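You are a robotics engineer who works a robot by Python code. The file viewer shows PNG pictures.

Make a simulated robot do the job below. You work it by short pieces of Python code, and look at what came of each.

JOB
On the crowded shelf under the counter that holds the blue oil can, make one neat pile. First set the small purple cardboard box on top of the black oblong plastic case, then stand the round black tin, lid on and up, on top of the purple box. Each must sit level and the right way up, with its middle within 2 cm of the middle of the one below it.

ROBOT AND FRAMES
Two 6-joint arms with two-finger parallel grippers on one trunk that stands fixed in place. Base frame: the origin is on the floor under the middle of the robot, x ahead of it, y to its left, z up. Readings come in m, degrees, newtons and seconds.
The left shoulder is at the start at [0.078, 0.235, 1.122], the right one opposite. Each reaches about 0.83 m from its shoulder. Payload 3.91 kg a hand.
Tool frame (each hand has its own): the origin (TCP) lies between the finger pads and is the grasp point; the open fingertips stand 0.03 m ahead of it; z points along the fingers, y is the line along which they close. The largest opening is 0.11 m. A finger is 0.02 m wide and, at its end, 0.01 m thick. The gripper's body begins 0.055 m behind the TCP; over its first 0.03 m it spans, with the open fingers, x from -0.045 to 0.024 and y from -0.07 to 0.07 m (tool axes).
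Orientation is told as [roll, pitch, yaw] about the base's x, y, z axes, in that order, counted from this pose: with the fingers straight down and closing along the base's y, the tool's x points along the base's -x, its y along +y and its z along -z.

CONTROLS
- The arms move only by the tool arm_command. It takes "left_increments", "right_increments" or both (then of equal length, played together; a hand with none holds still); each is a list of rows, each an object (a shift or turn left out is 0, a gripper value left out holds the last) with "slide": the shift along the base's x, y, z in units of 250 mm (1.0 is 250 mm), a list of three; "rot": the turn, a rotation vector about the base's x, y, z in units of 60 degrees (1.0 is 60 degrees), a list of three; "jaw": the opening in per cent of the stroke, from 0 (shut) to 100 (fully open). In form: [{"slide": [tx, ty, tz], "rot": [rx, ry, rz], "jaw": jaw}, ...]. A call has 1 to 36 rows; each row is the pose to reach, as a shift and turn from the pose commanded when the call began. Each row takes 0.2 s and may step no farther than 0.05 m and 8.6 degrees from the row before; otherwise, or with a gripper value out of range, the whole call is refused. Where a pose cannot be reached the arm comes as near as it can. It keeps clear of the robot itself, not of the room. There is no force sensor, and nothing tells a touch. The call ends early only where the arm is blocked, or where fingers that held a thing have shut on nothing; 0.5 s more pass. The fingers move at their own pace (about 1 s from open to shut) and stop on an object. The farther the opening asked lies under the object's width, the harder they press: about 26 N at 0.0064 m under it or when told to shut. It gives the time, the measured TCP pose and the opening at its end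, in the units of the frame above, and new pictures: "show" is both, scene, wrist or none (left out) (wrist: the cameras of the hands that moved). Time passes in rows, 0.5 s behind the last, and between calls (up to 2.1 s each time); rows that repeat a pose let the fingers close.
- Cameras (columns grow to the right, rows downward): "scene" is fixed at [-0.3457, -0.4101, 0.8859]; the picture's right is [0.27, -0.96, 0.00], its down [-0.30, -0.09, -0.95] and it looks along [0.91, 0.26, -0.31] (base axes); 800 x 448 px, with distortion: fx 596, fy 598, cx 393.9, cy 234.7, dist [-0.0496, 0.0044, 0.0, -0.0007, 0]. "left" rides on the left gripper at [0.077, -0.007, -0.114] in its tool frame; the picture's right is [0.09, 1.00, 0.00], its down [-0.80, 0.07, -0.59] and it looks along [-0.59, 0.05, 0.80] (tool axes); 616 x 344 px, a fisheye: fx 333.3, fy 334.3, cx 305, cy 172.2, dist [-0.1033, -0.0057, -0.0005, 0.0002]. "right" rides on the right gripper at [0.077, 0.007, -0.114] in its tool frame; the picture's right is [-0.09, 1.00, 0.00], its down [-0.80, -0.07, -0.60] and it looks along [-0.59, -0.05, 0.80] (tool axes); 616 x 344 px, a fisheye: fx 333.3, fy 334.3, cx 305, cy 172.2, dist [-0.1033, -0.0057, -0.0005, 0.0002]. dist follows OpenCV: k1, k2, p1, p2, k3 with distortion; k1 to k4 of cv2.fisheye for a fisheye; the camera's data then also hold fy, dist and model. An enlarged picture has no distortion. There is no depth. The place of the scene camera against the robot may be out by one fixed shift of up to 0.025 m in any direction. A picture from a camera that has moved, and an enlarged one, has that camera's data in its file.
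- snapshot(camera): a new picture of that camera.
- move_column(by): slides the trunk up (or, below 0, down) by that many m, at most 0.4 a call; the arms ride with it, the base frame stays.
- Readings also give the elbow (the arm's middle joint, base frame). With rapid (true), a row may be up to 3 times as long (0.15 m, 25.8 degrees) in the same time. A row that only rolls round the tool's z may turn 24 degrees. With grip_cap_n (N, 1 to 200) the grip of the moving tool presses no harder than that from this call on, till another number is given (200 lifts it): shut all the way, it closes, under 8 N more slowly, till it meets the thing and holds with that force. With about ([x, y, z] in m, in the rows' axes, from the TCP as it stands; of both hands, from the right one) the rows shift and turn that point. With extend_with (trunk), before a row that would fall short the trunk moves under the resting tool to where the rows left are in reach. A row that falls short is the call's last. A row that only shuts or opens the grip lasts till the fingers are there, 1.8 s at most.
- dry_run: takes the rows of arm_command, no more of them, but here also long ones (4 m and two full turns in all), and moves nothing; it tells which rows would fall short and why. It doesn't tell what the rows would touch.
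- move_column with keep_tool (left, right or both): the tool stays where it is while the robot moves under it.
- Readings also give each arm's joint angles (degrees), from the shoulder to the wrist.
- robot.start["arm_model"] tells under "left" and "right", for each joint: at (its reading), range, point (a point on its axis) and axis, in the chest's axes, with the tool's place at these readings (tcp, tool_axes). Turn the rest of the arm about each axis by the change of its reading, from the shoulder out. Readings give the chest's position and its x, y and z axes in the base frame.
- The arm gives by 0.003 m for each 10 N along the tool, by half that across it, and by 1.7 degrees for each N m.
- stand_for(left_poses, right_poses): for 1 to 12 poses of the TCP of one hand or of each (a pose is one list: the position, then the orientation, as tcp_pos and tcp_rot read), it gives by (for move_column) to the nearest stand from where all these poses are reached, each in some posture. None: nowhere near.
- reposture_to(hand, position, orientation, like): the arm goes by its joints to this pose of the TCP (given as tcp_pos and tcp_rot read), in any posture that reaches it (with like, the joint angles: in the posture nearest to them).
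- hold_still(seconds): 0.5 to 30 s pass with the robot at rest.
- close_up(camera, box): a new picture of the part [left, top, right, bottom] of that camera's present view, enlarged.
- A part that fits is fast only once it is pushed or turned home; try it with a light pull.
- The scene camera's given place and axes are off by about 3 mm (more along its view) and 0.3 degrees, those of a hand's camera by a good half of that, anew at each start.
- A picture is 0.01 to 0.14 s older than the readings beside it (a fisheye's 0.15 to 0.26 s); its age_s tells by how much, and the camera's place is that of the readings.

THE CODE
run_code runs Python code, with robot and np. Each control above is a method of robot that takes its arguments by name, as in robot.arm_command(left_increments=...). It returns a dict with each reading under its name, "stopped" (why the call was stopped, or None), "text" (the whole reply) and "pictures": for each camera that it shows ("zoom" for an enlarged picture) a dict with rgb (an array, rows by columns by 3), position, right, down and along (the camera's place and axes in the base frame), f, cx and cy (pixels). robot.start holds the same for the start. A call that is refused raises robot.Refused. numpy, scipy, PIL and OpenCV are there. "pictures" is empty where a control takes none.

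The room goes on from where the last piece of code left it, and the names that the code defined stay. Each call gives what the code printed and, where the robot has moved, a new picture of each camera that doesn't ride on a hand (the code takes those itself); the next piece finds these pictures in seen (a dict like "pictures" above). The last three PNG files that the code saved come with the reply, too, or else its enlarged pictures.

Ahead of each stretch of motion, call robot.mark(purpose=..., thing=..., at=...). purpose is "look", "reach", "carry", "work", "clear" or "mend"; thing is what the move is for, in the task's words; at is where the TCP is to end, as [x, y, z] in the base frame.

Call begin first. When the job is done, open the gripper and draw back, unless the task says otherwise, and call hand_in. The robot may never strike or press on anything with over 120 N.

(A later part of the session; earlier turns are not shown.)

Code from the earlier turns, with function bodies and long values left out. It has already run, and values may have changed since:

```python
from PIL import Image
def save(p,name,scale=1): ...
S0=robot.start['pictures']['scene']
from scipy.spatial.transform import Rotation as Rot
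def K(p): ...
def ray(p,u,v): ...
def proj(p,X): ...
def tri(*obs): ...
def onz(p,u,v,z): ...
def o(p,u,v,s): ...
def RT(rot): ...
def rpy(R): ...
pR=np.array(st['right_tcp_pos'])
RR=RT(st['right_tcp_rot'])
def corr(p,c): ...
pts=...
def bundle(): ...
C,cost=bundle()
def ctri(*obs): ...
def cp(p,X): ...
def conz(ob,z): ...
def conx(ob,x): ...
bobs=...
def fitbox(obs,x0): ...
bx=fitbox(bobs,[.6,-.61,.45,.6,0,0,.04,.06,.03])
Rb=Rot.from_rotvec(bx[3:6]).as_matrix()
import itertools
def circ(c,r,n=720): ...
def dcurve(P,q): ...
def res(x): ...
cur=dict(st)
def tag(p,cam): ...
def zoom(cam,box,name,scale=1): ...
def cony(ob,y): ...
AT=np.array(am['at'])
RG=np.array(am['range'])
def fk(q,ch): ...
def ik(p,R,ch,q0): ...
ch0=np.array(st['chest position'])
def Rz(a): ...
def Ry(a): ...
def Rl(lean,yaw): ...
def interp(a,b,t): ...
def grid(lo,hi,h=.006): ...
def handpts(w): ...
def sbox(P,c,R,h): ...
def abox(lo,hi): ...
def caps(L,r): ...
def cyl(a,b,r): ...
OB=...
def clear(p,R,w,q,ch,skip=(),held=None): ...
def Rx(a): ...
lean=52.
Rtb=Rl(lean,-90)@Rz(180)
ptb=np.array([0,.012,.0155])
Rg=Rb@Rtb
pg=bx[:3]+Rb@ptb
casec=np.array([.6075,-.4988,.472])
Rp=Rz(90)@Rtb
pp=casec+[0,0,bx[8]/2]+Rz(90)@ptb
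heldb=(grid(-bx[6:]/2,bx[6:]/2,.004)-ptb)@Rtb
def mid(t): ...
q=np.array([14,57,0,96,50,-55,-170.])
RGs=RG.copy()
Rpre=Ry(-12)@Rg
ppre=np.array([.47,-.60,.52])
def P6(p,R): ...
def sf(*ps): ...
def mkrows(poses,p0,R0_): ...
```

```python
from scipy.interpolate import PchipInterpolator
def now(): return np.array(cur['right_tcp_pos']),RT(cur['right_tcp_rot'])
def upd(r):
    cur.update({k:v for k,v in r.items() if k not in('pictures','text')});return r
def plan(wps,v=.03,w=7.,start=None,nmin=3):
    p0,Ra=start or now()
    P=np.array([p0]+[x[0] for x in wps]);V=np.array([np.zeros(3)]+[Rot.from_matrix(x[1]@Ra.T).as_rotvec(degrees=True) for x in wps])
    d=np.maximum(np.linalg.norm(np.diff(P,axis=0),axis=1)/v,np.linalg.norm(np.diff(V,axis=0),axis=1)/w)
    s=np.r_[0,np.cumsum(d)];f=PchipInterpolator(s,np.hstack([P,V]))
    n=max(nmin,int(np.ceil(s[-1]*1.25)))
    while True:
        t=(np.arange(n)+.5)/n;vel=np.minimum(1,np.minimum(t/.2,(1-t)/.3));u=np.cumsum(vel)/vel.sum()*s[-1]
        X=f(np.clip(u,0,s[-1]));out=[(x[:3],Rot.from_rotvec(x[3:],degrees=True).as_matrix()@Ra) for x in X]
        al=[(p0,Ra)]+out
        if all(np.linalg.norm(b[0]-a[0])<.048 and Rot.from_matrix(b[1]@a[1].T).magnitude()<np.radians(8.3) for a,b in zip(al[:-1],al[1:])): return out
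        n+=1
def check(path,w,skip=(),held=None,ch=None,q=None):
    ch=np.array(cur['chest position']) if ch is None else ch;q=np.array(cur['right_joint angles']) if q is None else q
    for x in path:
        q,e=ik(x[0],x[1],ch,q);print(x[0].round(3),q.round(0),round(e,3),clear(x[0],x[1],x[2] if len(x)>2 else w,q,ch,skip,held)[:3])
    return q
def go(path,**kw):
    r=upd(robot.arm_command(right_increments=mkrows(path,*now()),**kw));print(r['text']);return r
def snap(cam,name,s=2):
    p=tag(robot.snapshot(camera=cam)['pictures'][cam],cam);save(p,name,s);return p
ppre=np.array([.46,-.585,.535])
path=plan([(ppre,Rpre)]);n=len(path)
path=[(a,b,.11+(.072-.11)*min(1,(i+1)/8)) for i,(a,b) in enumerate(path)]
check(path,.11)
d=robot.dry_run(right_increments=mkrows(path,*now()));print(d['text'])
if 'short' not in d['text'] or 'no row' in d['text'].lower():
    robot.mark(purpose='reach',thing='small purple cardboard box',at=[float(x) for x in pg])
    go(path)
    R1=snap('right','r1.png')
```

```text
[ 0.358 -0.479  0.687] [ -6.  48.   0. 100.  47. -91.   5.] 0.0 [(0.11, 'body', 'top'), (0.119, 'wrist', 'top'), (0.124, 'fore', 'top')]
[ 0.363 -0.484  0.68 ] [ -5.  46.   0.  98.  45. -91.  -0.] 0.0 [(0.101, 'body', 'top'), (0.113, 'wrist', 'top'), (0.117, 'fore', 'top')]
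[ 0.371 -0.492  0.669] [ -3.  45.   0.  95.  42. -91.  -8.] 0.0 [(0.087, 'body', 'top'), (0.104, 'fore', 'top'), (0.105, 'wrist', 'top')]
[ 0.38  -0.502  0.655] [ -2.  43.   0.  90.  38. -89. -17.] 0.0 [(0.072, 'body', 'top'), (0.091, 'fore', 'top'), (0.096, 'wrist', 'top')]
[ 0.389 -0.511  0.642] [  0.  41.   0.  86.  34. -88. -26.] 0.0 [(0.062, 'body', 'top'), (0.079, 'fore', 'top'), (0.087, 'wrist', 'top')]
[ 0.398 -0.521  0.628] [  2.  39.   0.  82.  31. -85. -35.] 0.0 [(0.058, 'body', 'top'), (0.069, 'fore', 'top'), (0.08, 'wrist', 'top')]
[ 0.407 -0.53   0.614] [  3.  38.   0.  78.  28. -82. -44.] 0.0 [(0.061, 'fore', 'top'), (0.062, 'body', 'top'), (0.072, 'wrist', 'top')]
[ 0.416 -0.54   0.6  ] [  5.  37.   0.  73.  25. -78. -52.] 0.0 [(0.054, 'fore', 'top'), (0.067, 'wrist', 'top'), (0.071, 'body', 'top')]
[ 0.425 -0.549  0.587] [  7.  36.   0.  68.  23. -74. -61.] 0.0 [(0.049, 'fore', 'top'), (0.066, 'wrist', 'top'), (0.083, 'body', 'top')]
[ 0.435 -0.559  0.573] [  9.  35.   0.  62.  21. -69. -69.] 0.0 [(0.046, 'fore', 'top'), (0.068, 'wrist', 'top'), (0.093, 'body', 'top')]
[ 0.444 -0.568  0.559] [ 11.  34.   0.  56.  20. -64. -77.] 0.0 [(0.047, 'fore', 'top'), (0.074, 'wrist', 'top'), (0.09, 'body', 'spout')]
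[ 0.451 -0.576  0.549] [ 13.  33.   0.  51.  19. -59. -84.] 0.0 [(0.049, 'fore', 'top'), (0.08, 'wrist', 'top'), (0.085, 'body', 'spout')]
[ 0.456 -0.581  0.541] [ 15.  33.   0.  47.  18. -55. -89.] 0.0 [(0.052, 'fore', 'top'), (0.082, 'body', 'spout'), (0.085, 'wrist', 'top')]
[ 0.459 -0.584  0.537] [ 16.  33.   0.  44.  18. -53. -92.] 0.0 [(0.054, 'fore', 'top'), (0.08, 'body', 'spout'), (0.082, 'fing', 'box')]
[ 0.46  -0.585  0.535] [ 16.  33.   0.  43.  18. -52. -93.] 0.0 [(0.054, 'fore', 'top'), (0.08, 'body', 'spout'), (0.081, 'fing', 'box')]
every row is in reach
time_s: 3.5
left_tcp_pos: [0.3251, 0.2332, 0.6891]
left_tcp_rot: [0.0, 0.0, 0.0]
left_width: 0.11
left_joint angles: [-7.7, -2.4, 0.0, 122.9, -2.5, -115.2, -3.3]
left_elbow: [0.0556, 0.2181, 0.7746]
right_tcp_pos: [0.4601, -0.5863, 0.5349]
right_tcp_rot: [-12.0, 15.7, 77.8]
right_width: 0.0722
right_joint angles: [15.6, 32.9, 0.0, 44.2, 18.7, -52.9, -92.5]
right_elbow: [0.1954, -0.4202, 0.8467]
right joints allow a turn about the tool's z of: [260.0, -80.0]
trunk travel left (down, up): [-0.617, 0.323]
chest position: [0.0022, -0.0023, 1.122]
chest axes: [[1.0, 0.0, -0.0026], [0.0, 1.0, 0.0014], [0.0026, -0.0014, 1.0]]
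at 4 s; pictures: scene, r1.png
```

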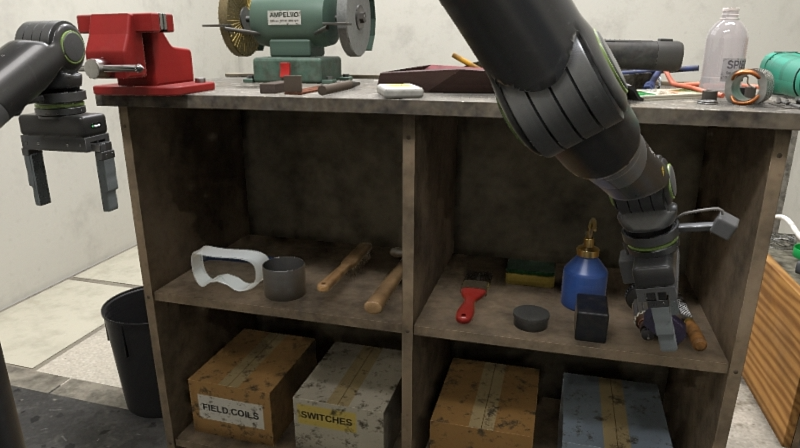

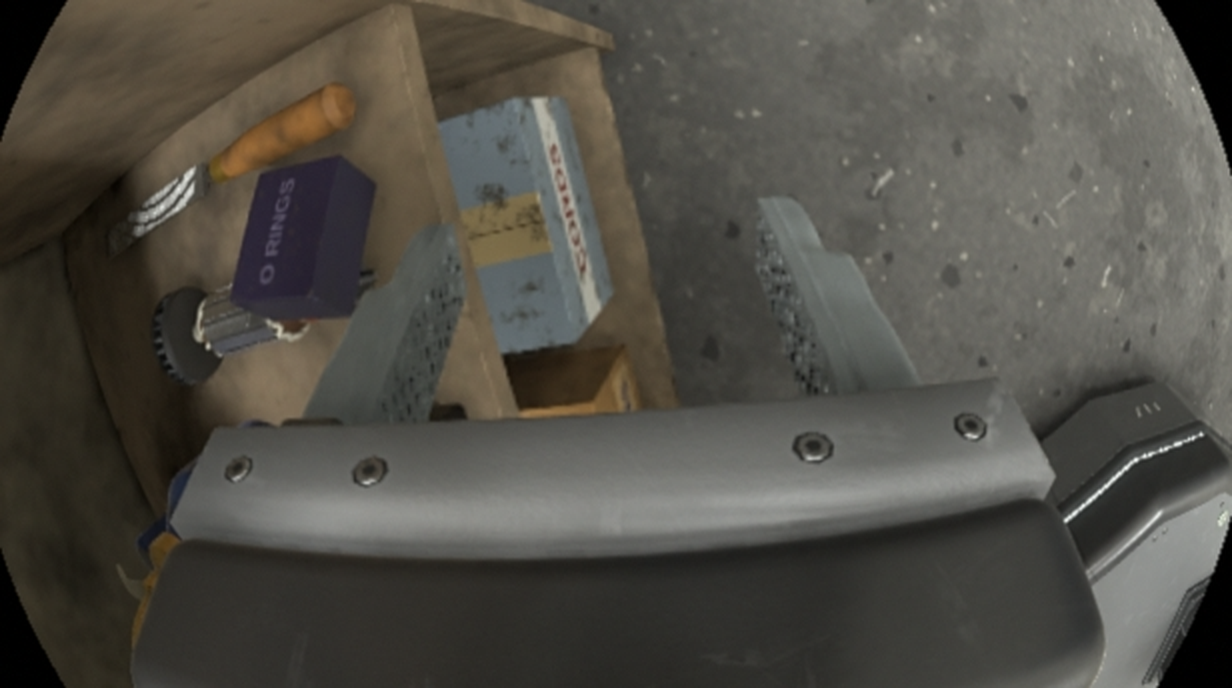

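```python
from PIL import ImageDraw
def overlay(p,name,s,dots=(),boxes=(),curves=()):
    im=Image.fromarray(p['rgb']);im=im.resize((int(im.width*s),int(im.height*s)),Image.LANCZOS);d=ImageDraw.Draw(im)
    T=lambda X:[tuple(x) for x in (cp(p,X)+.5)*s-.5]
    for X in dots:
        for u,v in T(X): d.point((u,v),fill=(255,60,60))
    for c,R,dim in boxes:
        S=list(itertools.product((-1,1),repeat=3))
        for a,b in itertools.combinations(S,2):
            if sum(np.array(a)!=np.array(b))==1: d.line(T(c+np.linspace(np.array(a)*dim/2,np.array(b)*dim/2,8)@R.T),fill=(0,255,0))
    for X in curves: d.line(T(X),fill=(255,255,0))
    im.save(name)
ZA=zoom('right',[100,60,200,180],'za.png',2)
overlay(ZA,'za.png',2,boxes=[(bx[:3],Rb,bx[6:])])
ZB=zoom('scene',[590,150,780,360],'zb.png',2)
p,R=now()
overlay(ZB,'zb.png',2,dots=[p+v@R.T for v in handpts(.072).values()])
for z in (.3,.26,.22,.2): print(z,cp(S0,[[.315,.17,z],[.315,.295,z],[.29,.17,z]]).round(0).tolist())
for z in (.05,.15,.25): print(z,[conz(o(R1,*uv,2),z) for uv in [(1040,440),(1090,400),(1155,382),(1092,580),(1160,510),(1230,485)]])
```

```text
0.3 [[143.0, 430.0], [80.0, 416.0], [133.0, 440.0]]
0.26 [[147.0, 451.0], [84.0, 437.0], [137.0, 461.0]]
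0.22 [[150.0, 471.0], [88.0, 456.0], [141.0, 482.0]]
0.2 [[152.0, 481.0], [90.0, 466.0], [142.0, 492.0]]
0.05 [array([ 0.1458, -0.2268,  0.05  ]), array([ 0.0724, -0.2637,  0.05  ]), array([-0.0476, -0.2642,  0.05  ]), array([0.0008, 0.0414, 0.05  ]), array([-0.1184, -0.0494,  0.05  ]), array([-0.3384, -0.0252,  0.05  ])]
0.15 [array([ 0.1904, -0.2914,  0.15  ]), array([ 0.129 , -0.3223,  0.15  ]), array([ 0.0286, -0.3227,  0.15  ]), array([ 0.0691, -0.0672,  0.15  ]), array([-0.0306, -0.1431,  0.15  ]), array([-0.2146, -0.1228,  0.15  ])]
0.25 [array([ 0.2349, -0.356 ,  0.25  ]), array([ 0.1855, -0.3808,  0.25  ]), array([ 0.1048, -0.3812,  0.25  ]), array([ 0.1373, -0.1757,  0.25  ]), array([ 0.0572, -0.2367,  0.25  ]), array([-0.0908, -0.2204,  0.25  ])]
at 4 s; pictures: za.png, zb.png
```

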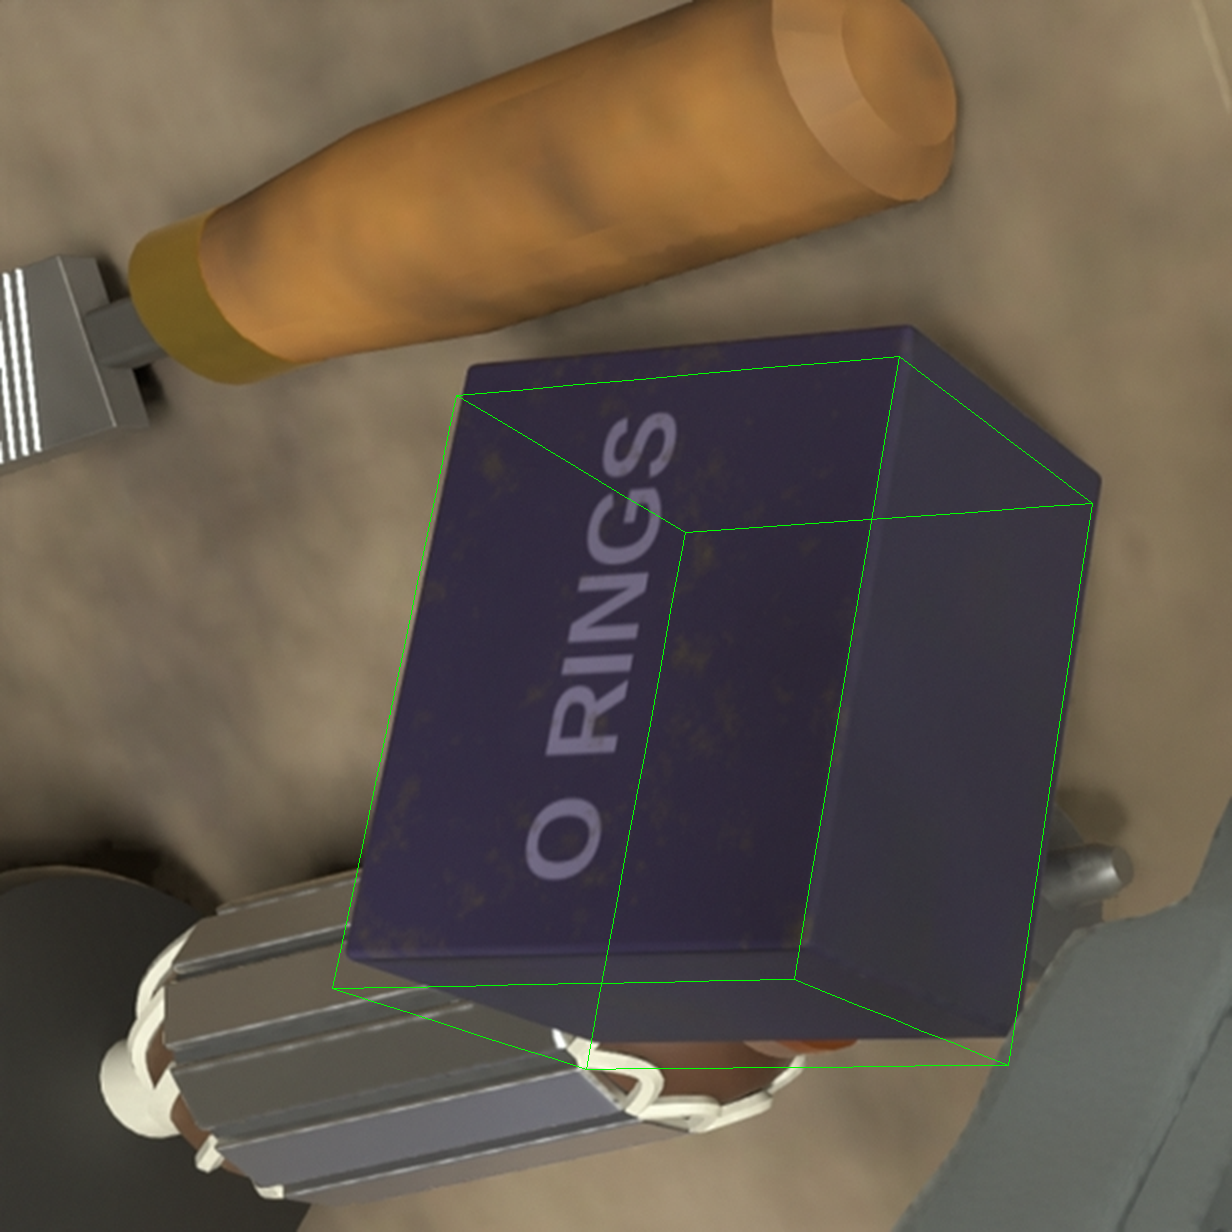

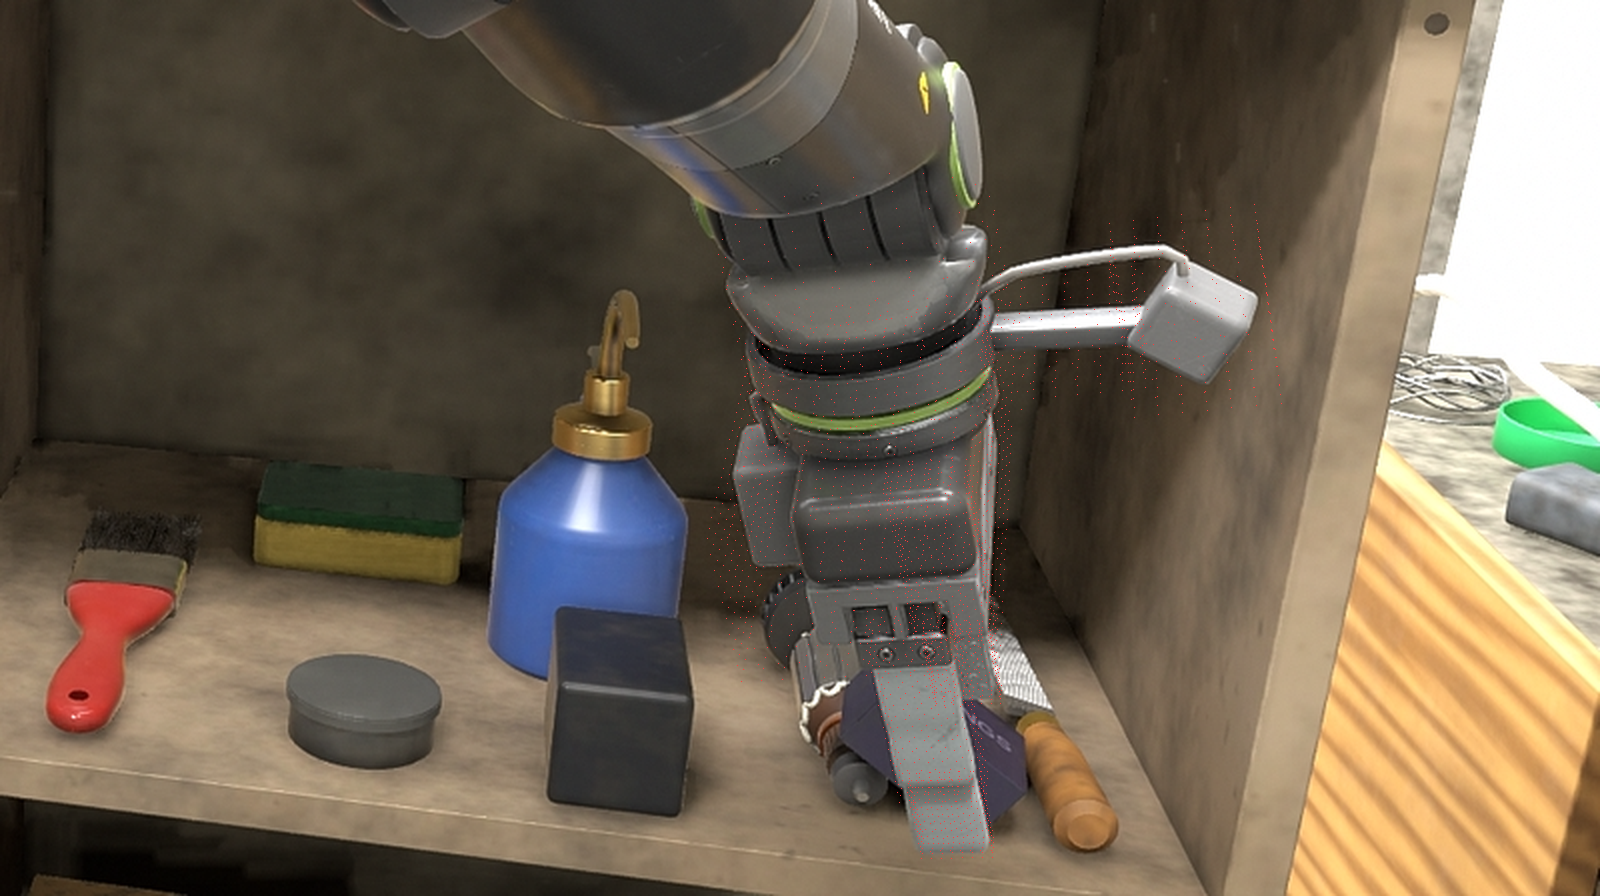

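```python
robot.mark(purpose='reach',thing='small purple cardboard box',at=[float(x) for x in pg])
r=upd(robot.move_column(by=-.40,keep_tool='right'));print(r['text'])
ZC=zoom('right',[100,60,200,180],'zc.png',2)
overlay(ZC,'zc.png',2,boxes=[(bx[:3],Rb,bx[6:])])
```

```text
time_s: 10.0
left_tcp_pos: [0.3246, 0.234, 0.2894]
left_tcp_rot: [0.0, 0.0, 0.0]
left_width: 0.11
left_joint angles: [-7.6, -2.4, 0.0, 123.0, -2.5, -115.4, -3.3]
left_elbow: [0.052, 0.2192, 0.3735]
right_tcp_pos: [0.4603, -0.5852, 0.5351]
right_tcp_rot: [-12.0, 15.7, 77.7]
right_width: 0.0722
right_joint angles: [16.2, 72.9, 0.0, 98.2, 56.1, -102.3, -72.2]
right_elbow: [0.1544, -0.5658, 0.6321]
trunk travel left (down, up): [-0.217, 0.723]
chest position: [0.0013, -0.0018, 0.7213]
chest axes: [[1.0, 0.0, -0.0025], [0.0, 1.0, 0.0018], [0.0025, -0.0018, 1.0]]
at 10 s; pictures: scene, zc.png
```

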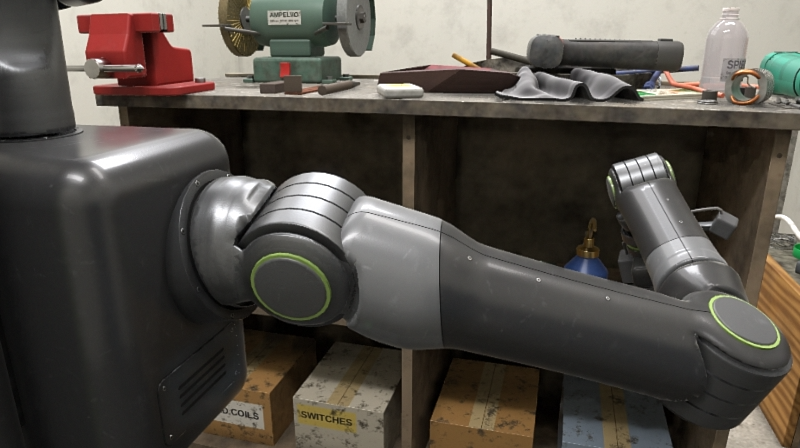

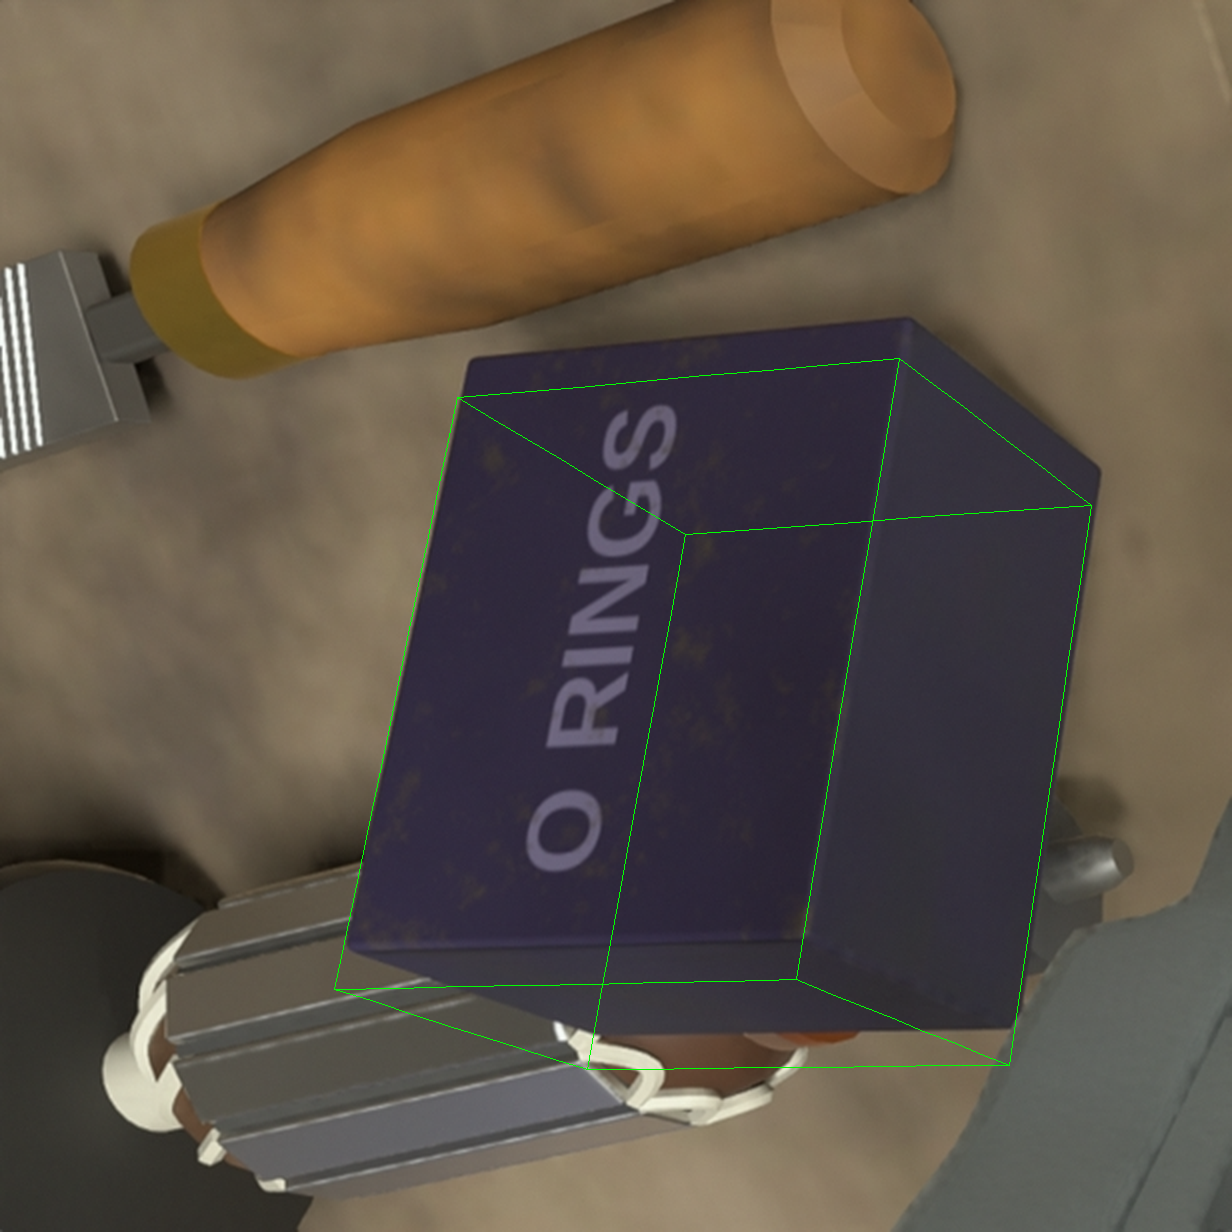

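```python
newc=[((-1,-1,1),o(ZC,912,316,2)),((1,-1,1),o(ZC,470,357,2)),((1,1,1),o(ZC,346,949,2)),((-1,1,1),o(ZC,809,936,2)),((-1,-1,-1),o(ZC,1103,469,2)),((-1,1,-1),o(ZC,1020,1029,2))]
newa=[((-1,-1,1),o(ZA,913,324,2)),((1,-1,1),o(ZA,469,364,2)),((1,1,1),o(ZA,345,958,2)),((-1,1,1),o(ZA,809,946,2)),((-1,-1,-1),o(ZA,1103,477,2))]
for k in('box low','box right','box left'): pts.pop(k,None)
for s_ in set(s for s,_ in newc): pts[str(s_)]=[ob for s,ob in bobs+newc+newa if s==s_]
pts['shaft'].append(o(ZC,1122,858,2))
C0=C.copy();C,cost=bundle();print(C.round(4),cost)
for n in pts: print(n,ctri(*pts[n]))
bx0=bx.copy()
bx=fitbox(bobs+newc+newa,bx);Rb=Rot.from_rotvec(bx[3:6]).as_matrix();print(bx.round(4),Rot.from_matrix(Rb).as_euler('xyz',degrees=True))
for s in itertools.product((-1,1),repeat=3): print(s,(bx[:3]+Rb@(np.array(s)*bx[6:9]/2)).round(4))
L1=snap('left','l1.png')
```

```text
[ 0.0087 -0.0157  0.001   0.0004  0.0024 -0.0033 -0.0003  0.0005 -0.0005
  0.0024  0.0006  0.0025 -0.0008 -0.0005 -0.0017 -0.0016  0.0004  0.0006] 16.33922744649668
shaft (array([ 0.5864, -0.591 ,  0.4317]), [0.0006, 0.0004, 0.0008, 0.0006])
case tl (array([ 0.5716, -0.4789,  0.4692]), [0.0003, 0.0004, 0.0006])
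spot (array([ 0.5533, -0.563 ,  0.4199]), [0.0002, 0.0002])
cordsR (array([ 0.5886, -0.6655,  0.2083]), [0.0001, 0.0001])
cordsL (array([ 0.589 , -0.4756,  0.2077]), [0.0001, 0.0001])
gearsR (array([ 0.5887, -0.4254,  0.2079]), [0.0002, 0.0002])
cordsM (array([ 0.5883, -0.571 ,  0.2089]), [0.0001, 0.0001])
hole (array([ 0.5869, -0.2909,  0.434 ]), [0.0005, 0.0005])
sr0 (array([ 0.3313, -0.4331,  0.7547]), [0.0002, 0.0002])
sr1 (array([ 0.3312, -0.4537,  0.7547]), [0.0003, 0.0003])
sr2 (array([ 0.3302, -0.5038,  0.7552]), [0.0003, 0.0003])
sr3 (array([ 0.3302, -0.5242,  0.7553]), [0.0003, 0.0003])
sl0 (array([0.3012, 0.2791, 0.7526]), [0.0001, 0.0001])
sl1 (array([0.3014, 0.2586, 0.7526]), [0.0, 0.0])
sl2 (array([0.3012, 0.2079, 0.7526]), [0.0002, 0.0002])
sl3 (array([0.3012, 0.1872, 0.7526]), [0.0001, 0.0001])
(-1, 1, -1) (array([ 0.5879, -0.5799,  0.4537]), [0.0003, 0.0004, 0.0003])
(-1, 1, 1) (array([ 0.5853, -0.5959,  0.4779]), [0.0001, 0.0005, 0.0004])
(-1, -1, -1) (array([ 0.5799, -0.6287,  0.4206]), [0.0, 0.0003, 0.0004, 0.0006])
(1, -1, 1) (array([ 0.6267, -0.6525,  0.4449]), [0.0001, 0.0005, 0.0004])
(-1, -1, 1) (array([ 0.5776, -0.6449,  0.4453]), [0.0001, 0.0004, 0.0006, 0.0004])
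(1, 1, 1) (array([ 0.6346, -0.6036,  0.4778]), [0.0003, 0.0003, 0.0006])
[ 0.2 -0.3 -0.1  0.6  0.4 -0.3 -0.7  0.9 -0.6 -1.  -0.1 -0.2  0.1 -0.4
  0.1  0.5  0.  -1.  -0.7 -0.4  0.4  3.  -0.1  2.7  0.6  1.7  0.1  2.6
 -0.1  1.9  0.2  1.1 -0.4 -2.3 -0.1 -2.1  0.1 -3.2 -0.7 -2.6  0.1 -3.1]
[ 0.6071 -0.6162  0.4494  0.5875 -0.0444 -0.1503  0.0496  0.0595  0.0294] [33.72324602  0.06341168 -8.8480392 ]
(-1, -1, -1) [ 0.58   -0.6287  0.4207]
(-1, -1, 1) [ 0.5775 -0.6449  0.4451]
(-1, 1, -1) [ 0.5877 -0.5799  0.4537]
(-1, 1, 1) [ 0.5852 -0.596   0.4781]
(1, -1, -1) [ 0.6291 -0.6364  0.4206]
(1, -1, 1) [ 0.6266 -0.6525  0.4451]
(1, 1, -1) [ 0.6367 -0.5875  0.4537]
(1, 1, 1) [ 0.6342 -0.6036  0.4781]
at 10 s; pictures: l1.png
```

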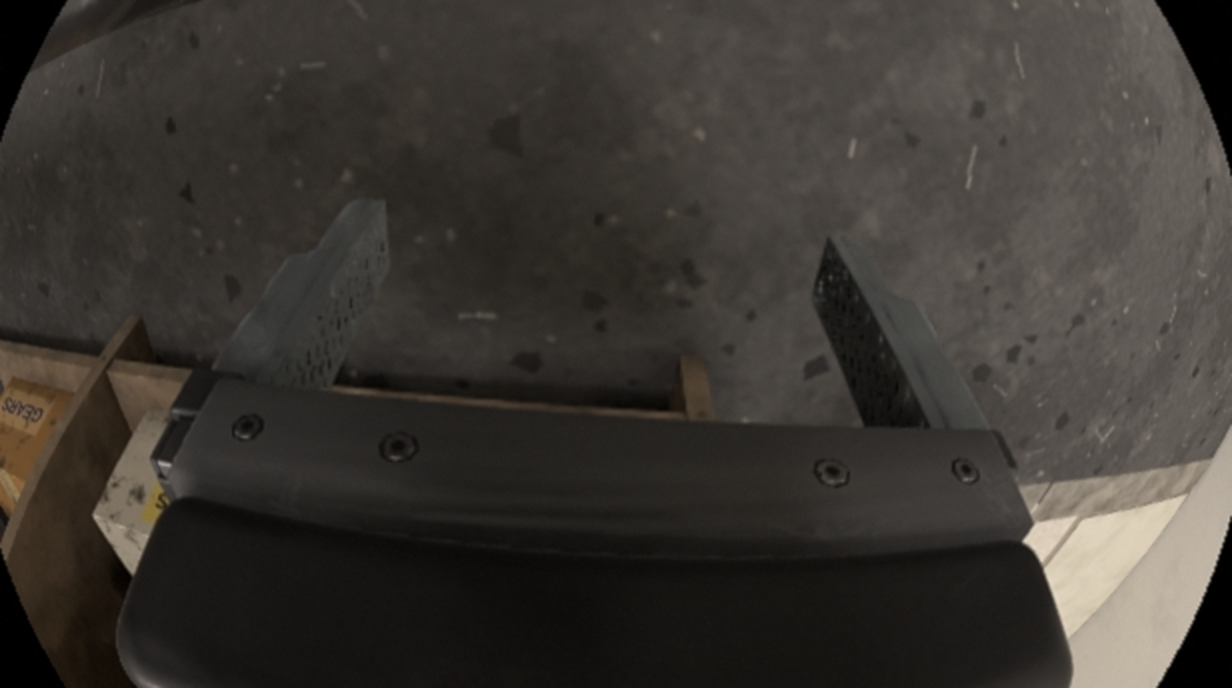

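```python
OB0=dict(OB);sh=np.array([.001,-.003,-.0017])
for k in OB0:
    if k not in('box','wall','top'): OB[k]=(lambda f:lambda P:f(P-sh))(OB0[k])
lean=53.;Rtb=Rl(lean,-90)@Rz(180);ptb=np.array([0,.0115,.0155])
Rg=Rb@Rtb;pg=bx[:3]+Rb@ptb;print(pg,rpy(Rg))
path=plan([(np.array([.545,-.606,.522]),Ry(-4)@Rg),(np.array([.596,-.614,.517]),Rg),(pg+[0,0,.036],Rg)],v=.024)
check(path,.072)
d=robot.dry_run(right_increments=mkrows(path+[(pg,Rg)],*now()));print(d['text'])
```

```text
[ 0.60728705 -0.61524506  0.46867019] [6.71780128e-02 1.92767417e+01 8.11741384e+01]
[ 0.466 -0.587  0.534] [  19.   70.    0.   96.   53. -104.  -75.] 0.0 [(0.048, 'fore', 'top'), (0.074, 'body', 'spout'), (0.076, 'fing', 'box')]
[ 0.485 -0.592  0.531] [  24.   65.    0.   90.   46. -108.  -80.] 0.0 [(0.034, 'fore', 'top'), (0.058, 'fing', 'box'), (0.06, 'body', 'spout')]
[ 0.507 -0.598  0.527] [  30.   60.    0.   83.   39. -111.  -86.] 0.0 [(0.024, 'fore', 'top'), (0.038, 'fing', 'box'), (0.048, 'body', 'spout')]
[ 0.529 -0.603  0.524] [  35.   56.    0.   76.   32. -111.  -92.] 0.0 [(0.023, 'fore', 'top'), (0.025, 'fing', 'box'), (0.042, 'cam', 'wall')]
[ 0.552 -0.607  0.521] [  41.   52.    0.   67.   25. -111.  -97.] 0.0 [(0.02, 'fing', 'box'), (0.026, 'fore', 'top'), (0.031, 'cam', 'wall')]
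[ 0.576 -0.611  0.52 ] [  48.   49.    0.   56.   18. -108. -102.] 0.0 [(0.018, 'fing', 'box'), (0.027, 'cam', 'wall'), (0.028, 'fore', 'top')]
[ 0.596 -0.614  0.517] [  53.   46.    0.   46.   13. -105. -105.] 0.0 [(0.015, 'fing', 'box'), (0.024, 'cam', 'wall'), (0.031, 'fore', 'top')]
[ 0.605 -0.615  0.509] [  55.   45.    0.   42.   12. -101. -106.] 0.0 [(0.012, 'fing', 'box'), (0.023, 'cam', 'wall'), (0.029, 'fing', 'rot2')]
[ 0.607 -0.615  0.505] [  56.   45.    0.   40.   11. -100. -106.] 0.0 [(0.012, 'fing', 'box'), (0.023, 'cam', 'wall'), (0.026, 'fing', 'rot2')]
every row is in reach
at 10 s; pictures: scene
```

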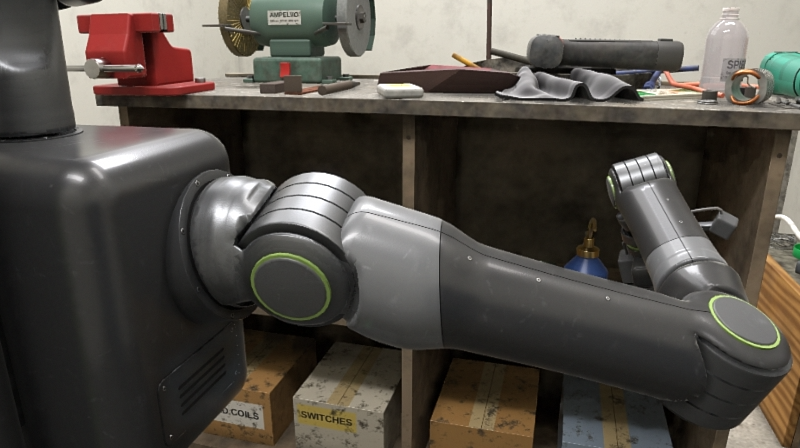

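```python
robot.mark(purpose='reach',thing='small purple cardboard box',at=[float(x) for x in pg])
path=plan([(np.array([.545,-.606,.522]),Ry(-4)@Rg),(np.array([.596,-.614,.517]),Rg),(pg+[0,0,.036],Rg)],v=.02)
go(path)
R2=snap('right','r2.png')
ZD=zoom('right',[210,70,410,220],'zd.png',2)
fp=handpts(.072)['fing'];fp=fp[fp[:,2]>.029]
overlay(ZD,'zd.png',2,boxes=[(bx[:3],Rb,bx[6:])]+[(pg+Rg@[0,s*.041,.025],Rg,np.array([.02,.01,.01])) for s in(-1,1)])
```

```text
time_s: 13.1
left_tcp_pos: [0.3246, 0.2339, 0.289]
left_tcp_rot: [0.0, 0.0, 0.0]
left_width: 0.11
left_joint angles: [-7.7, -2.6, 0.0, 123.1, -2.7, -115.3, -3.4]
left_elbow: [0.0498, 0.2175, 0.3762]
right_tcp_pos: [0.6078, -0.6162, 0.5053]
right_tcp_rot: [-0.1, 19.6, 81.4]
right_width: 0.0722
right_joint angles: [54.9, 45.4, 0.0, 42.6, 11.7, -101.5, -105.5]
right_elbow: [0.3535, -0.448, 0.6218]
right joints allow a turn about the tool's z of: [270.0, -60.0]
trunk travel left (down, up): [-0.217, 0.723]
chest position: [0.0026, -0.0011, 0.7219]
chest axes: [[1.0, 0.0, -0.0035], [0.0, 1.0, 0.0015], [0.0035, -0.0015, 1.0]]
at 13 s; pictures: scene, r2.png, zd.png
```

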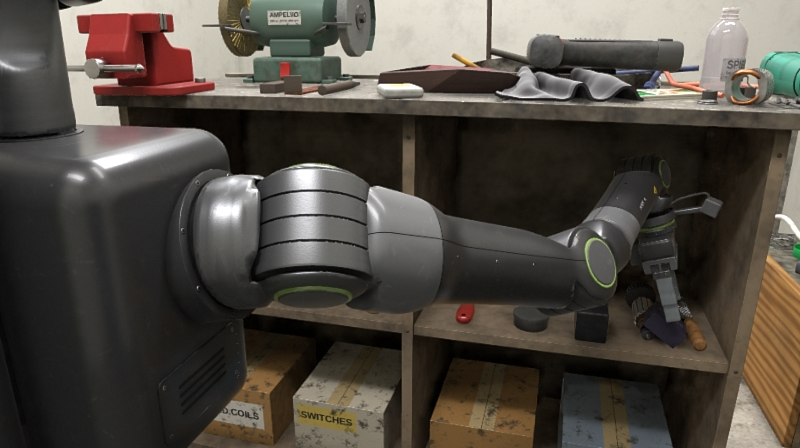

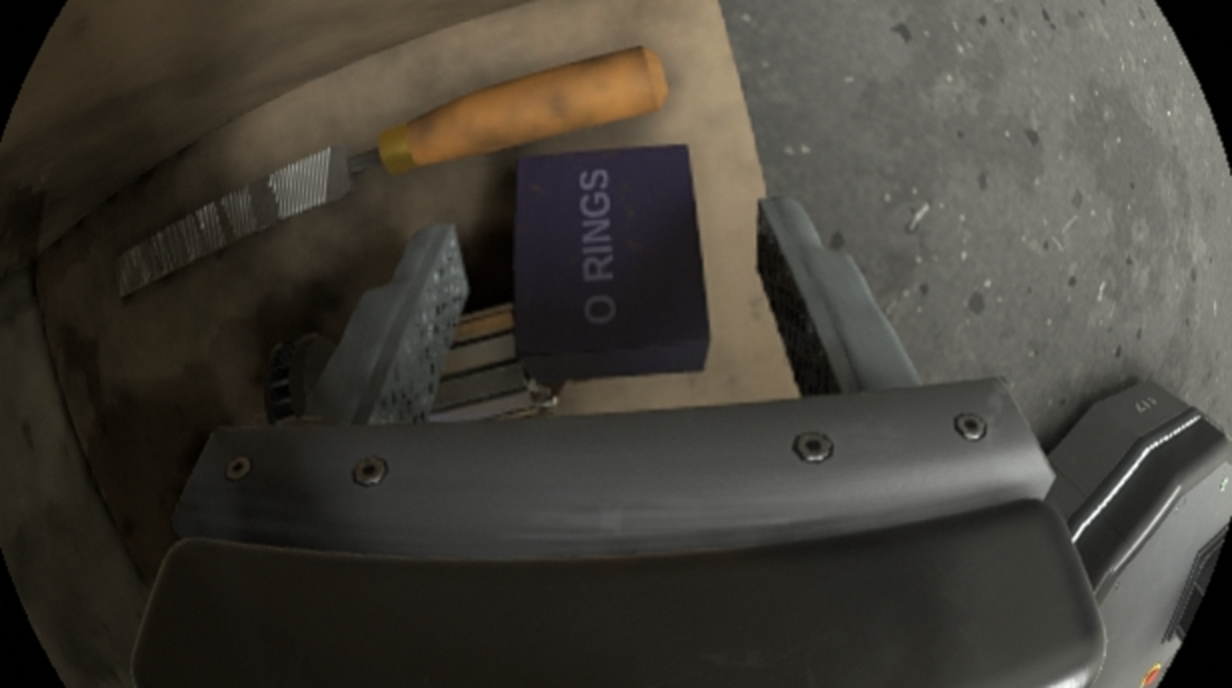

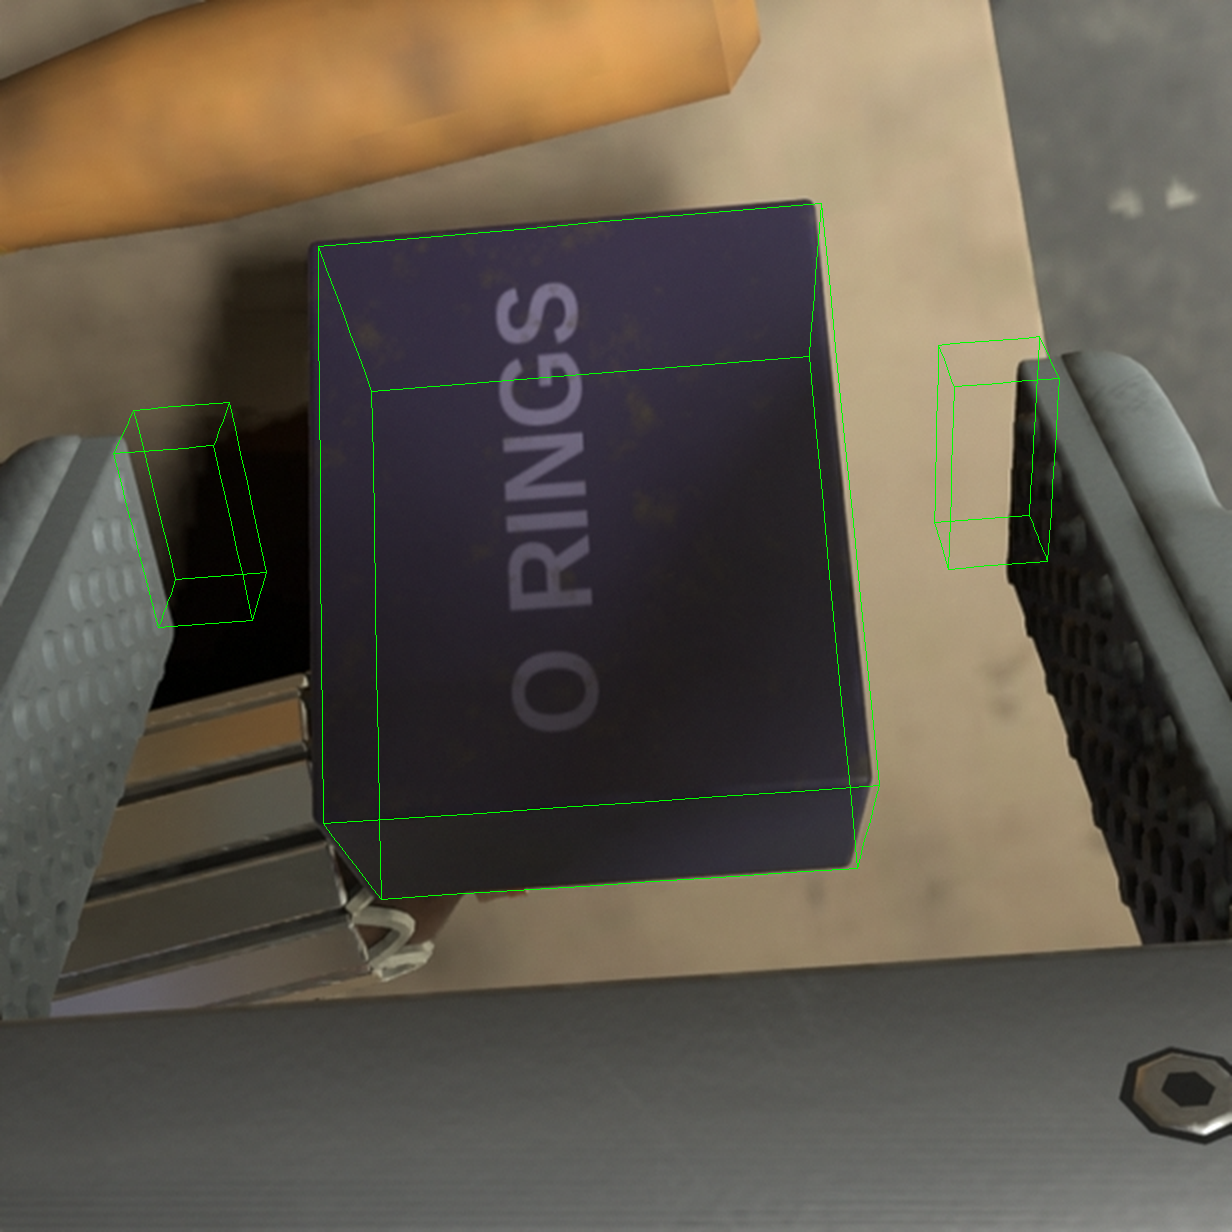

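```python
pg=pg+[.0005,-.0003,0];bx[:3]+=[.0005,-.0003,0]
robot.mark(purpose='reach',thing='small purple cardboard box',at=[float(x) for x in pg])
path=plan([(pg,Rg)],v=.01)
path=path+[(pg,Rg,0.)]
go(path,grip_cap_n=14)
ZE=zoom('right',[210,70,410,220],'ze.png',2)
overlay(ZE,'ze.png',2,boxes=[(bx[:3],Rb,bx[6:])])
ZF=zoom('scene',[610,280,730,360],'zf.png',1.5)
overlay(ZF,'zf.png',1.5,boxes=[(bx[:3],Rb,bx[6:])])
```

```text
time_s: 15.9
left_tcp_pos: [0.3246, 0.234, 0.289]
left_tcp_rot: [0.0, 0.0, 0.0]
left_width: 0.11
left_joint angles: [-7.7, -2.6, 0.0, 123.1, -2.7, -115.2, -3.4]
left_elbow: [0.0498, 0.2175, 0.3762]
right_tcp_pos: [0.6068, -0.614, 0.4694]
right_tcp_rot: [0.1, 19.0, 81.5]
right_width: 0.0493
right_joint angles: [52.8, 44.1, 0.0, 40.4, 12.3, -97.4, -104.7]
right_elbow: [0.349, -0.4441, 0.6097]
right joints allow a turn about the tool's z of: [270.0, -60.0]
trunk travel left (down, up): [-0.217, 0.723]
chest position: [0.0026, -0.001, 0.722]
chest axes: [[1.0, 0.0, -0.0034], [0.0, 1.0, 0.0014], [0.0034, -0.0014, 1.0]]
at 16 s; pictures: scene, ze.png, zf.png
```

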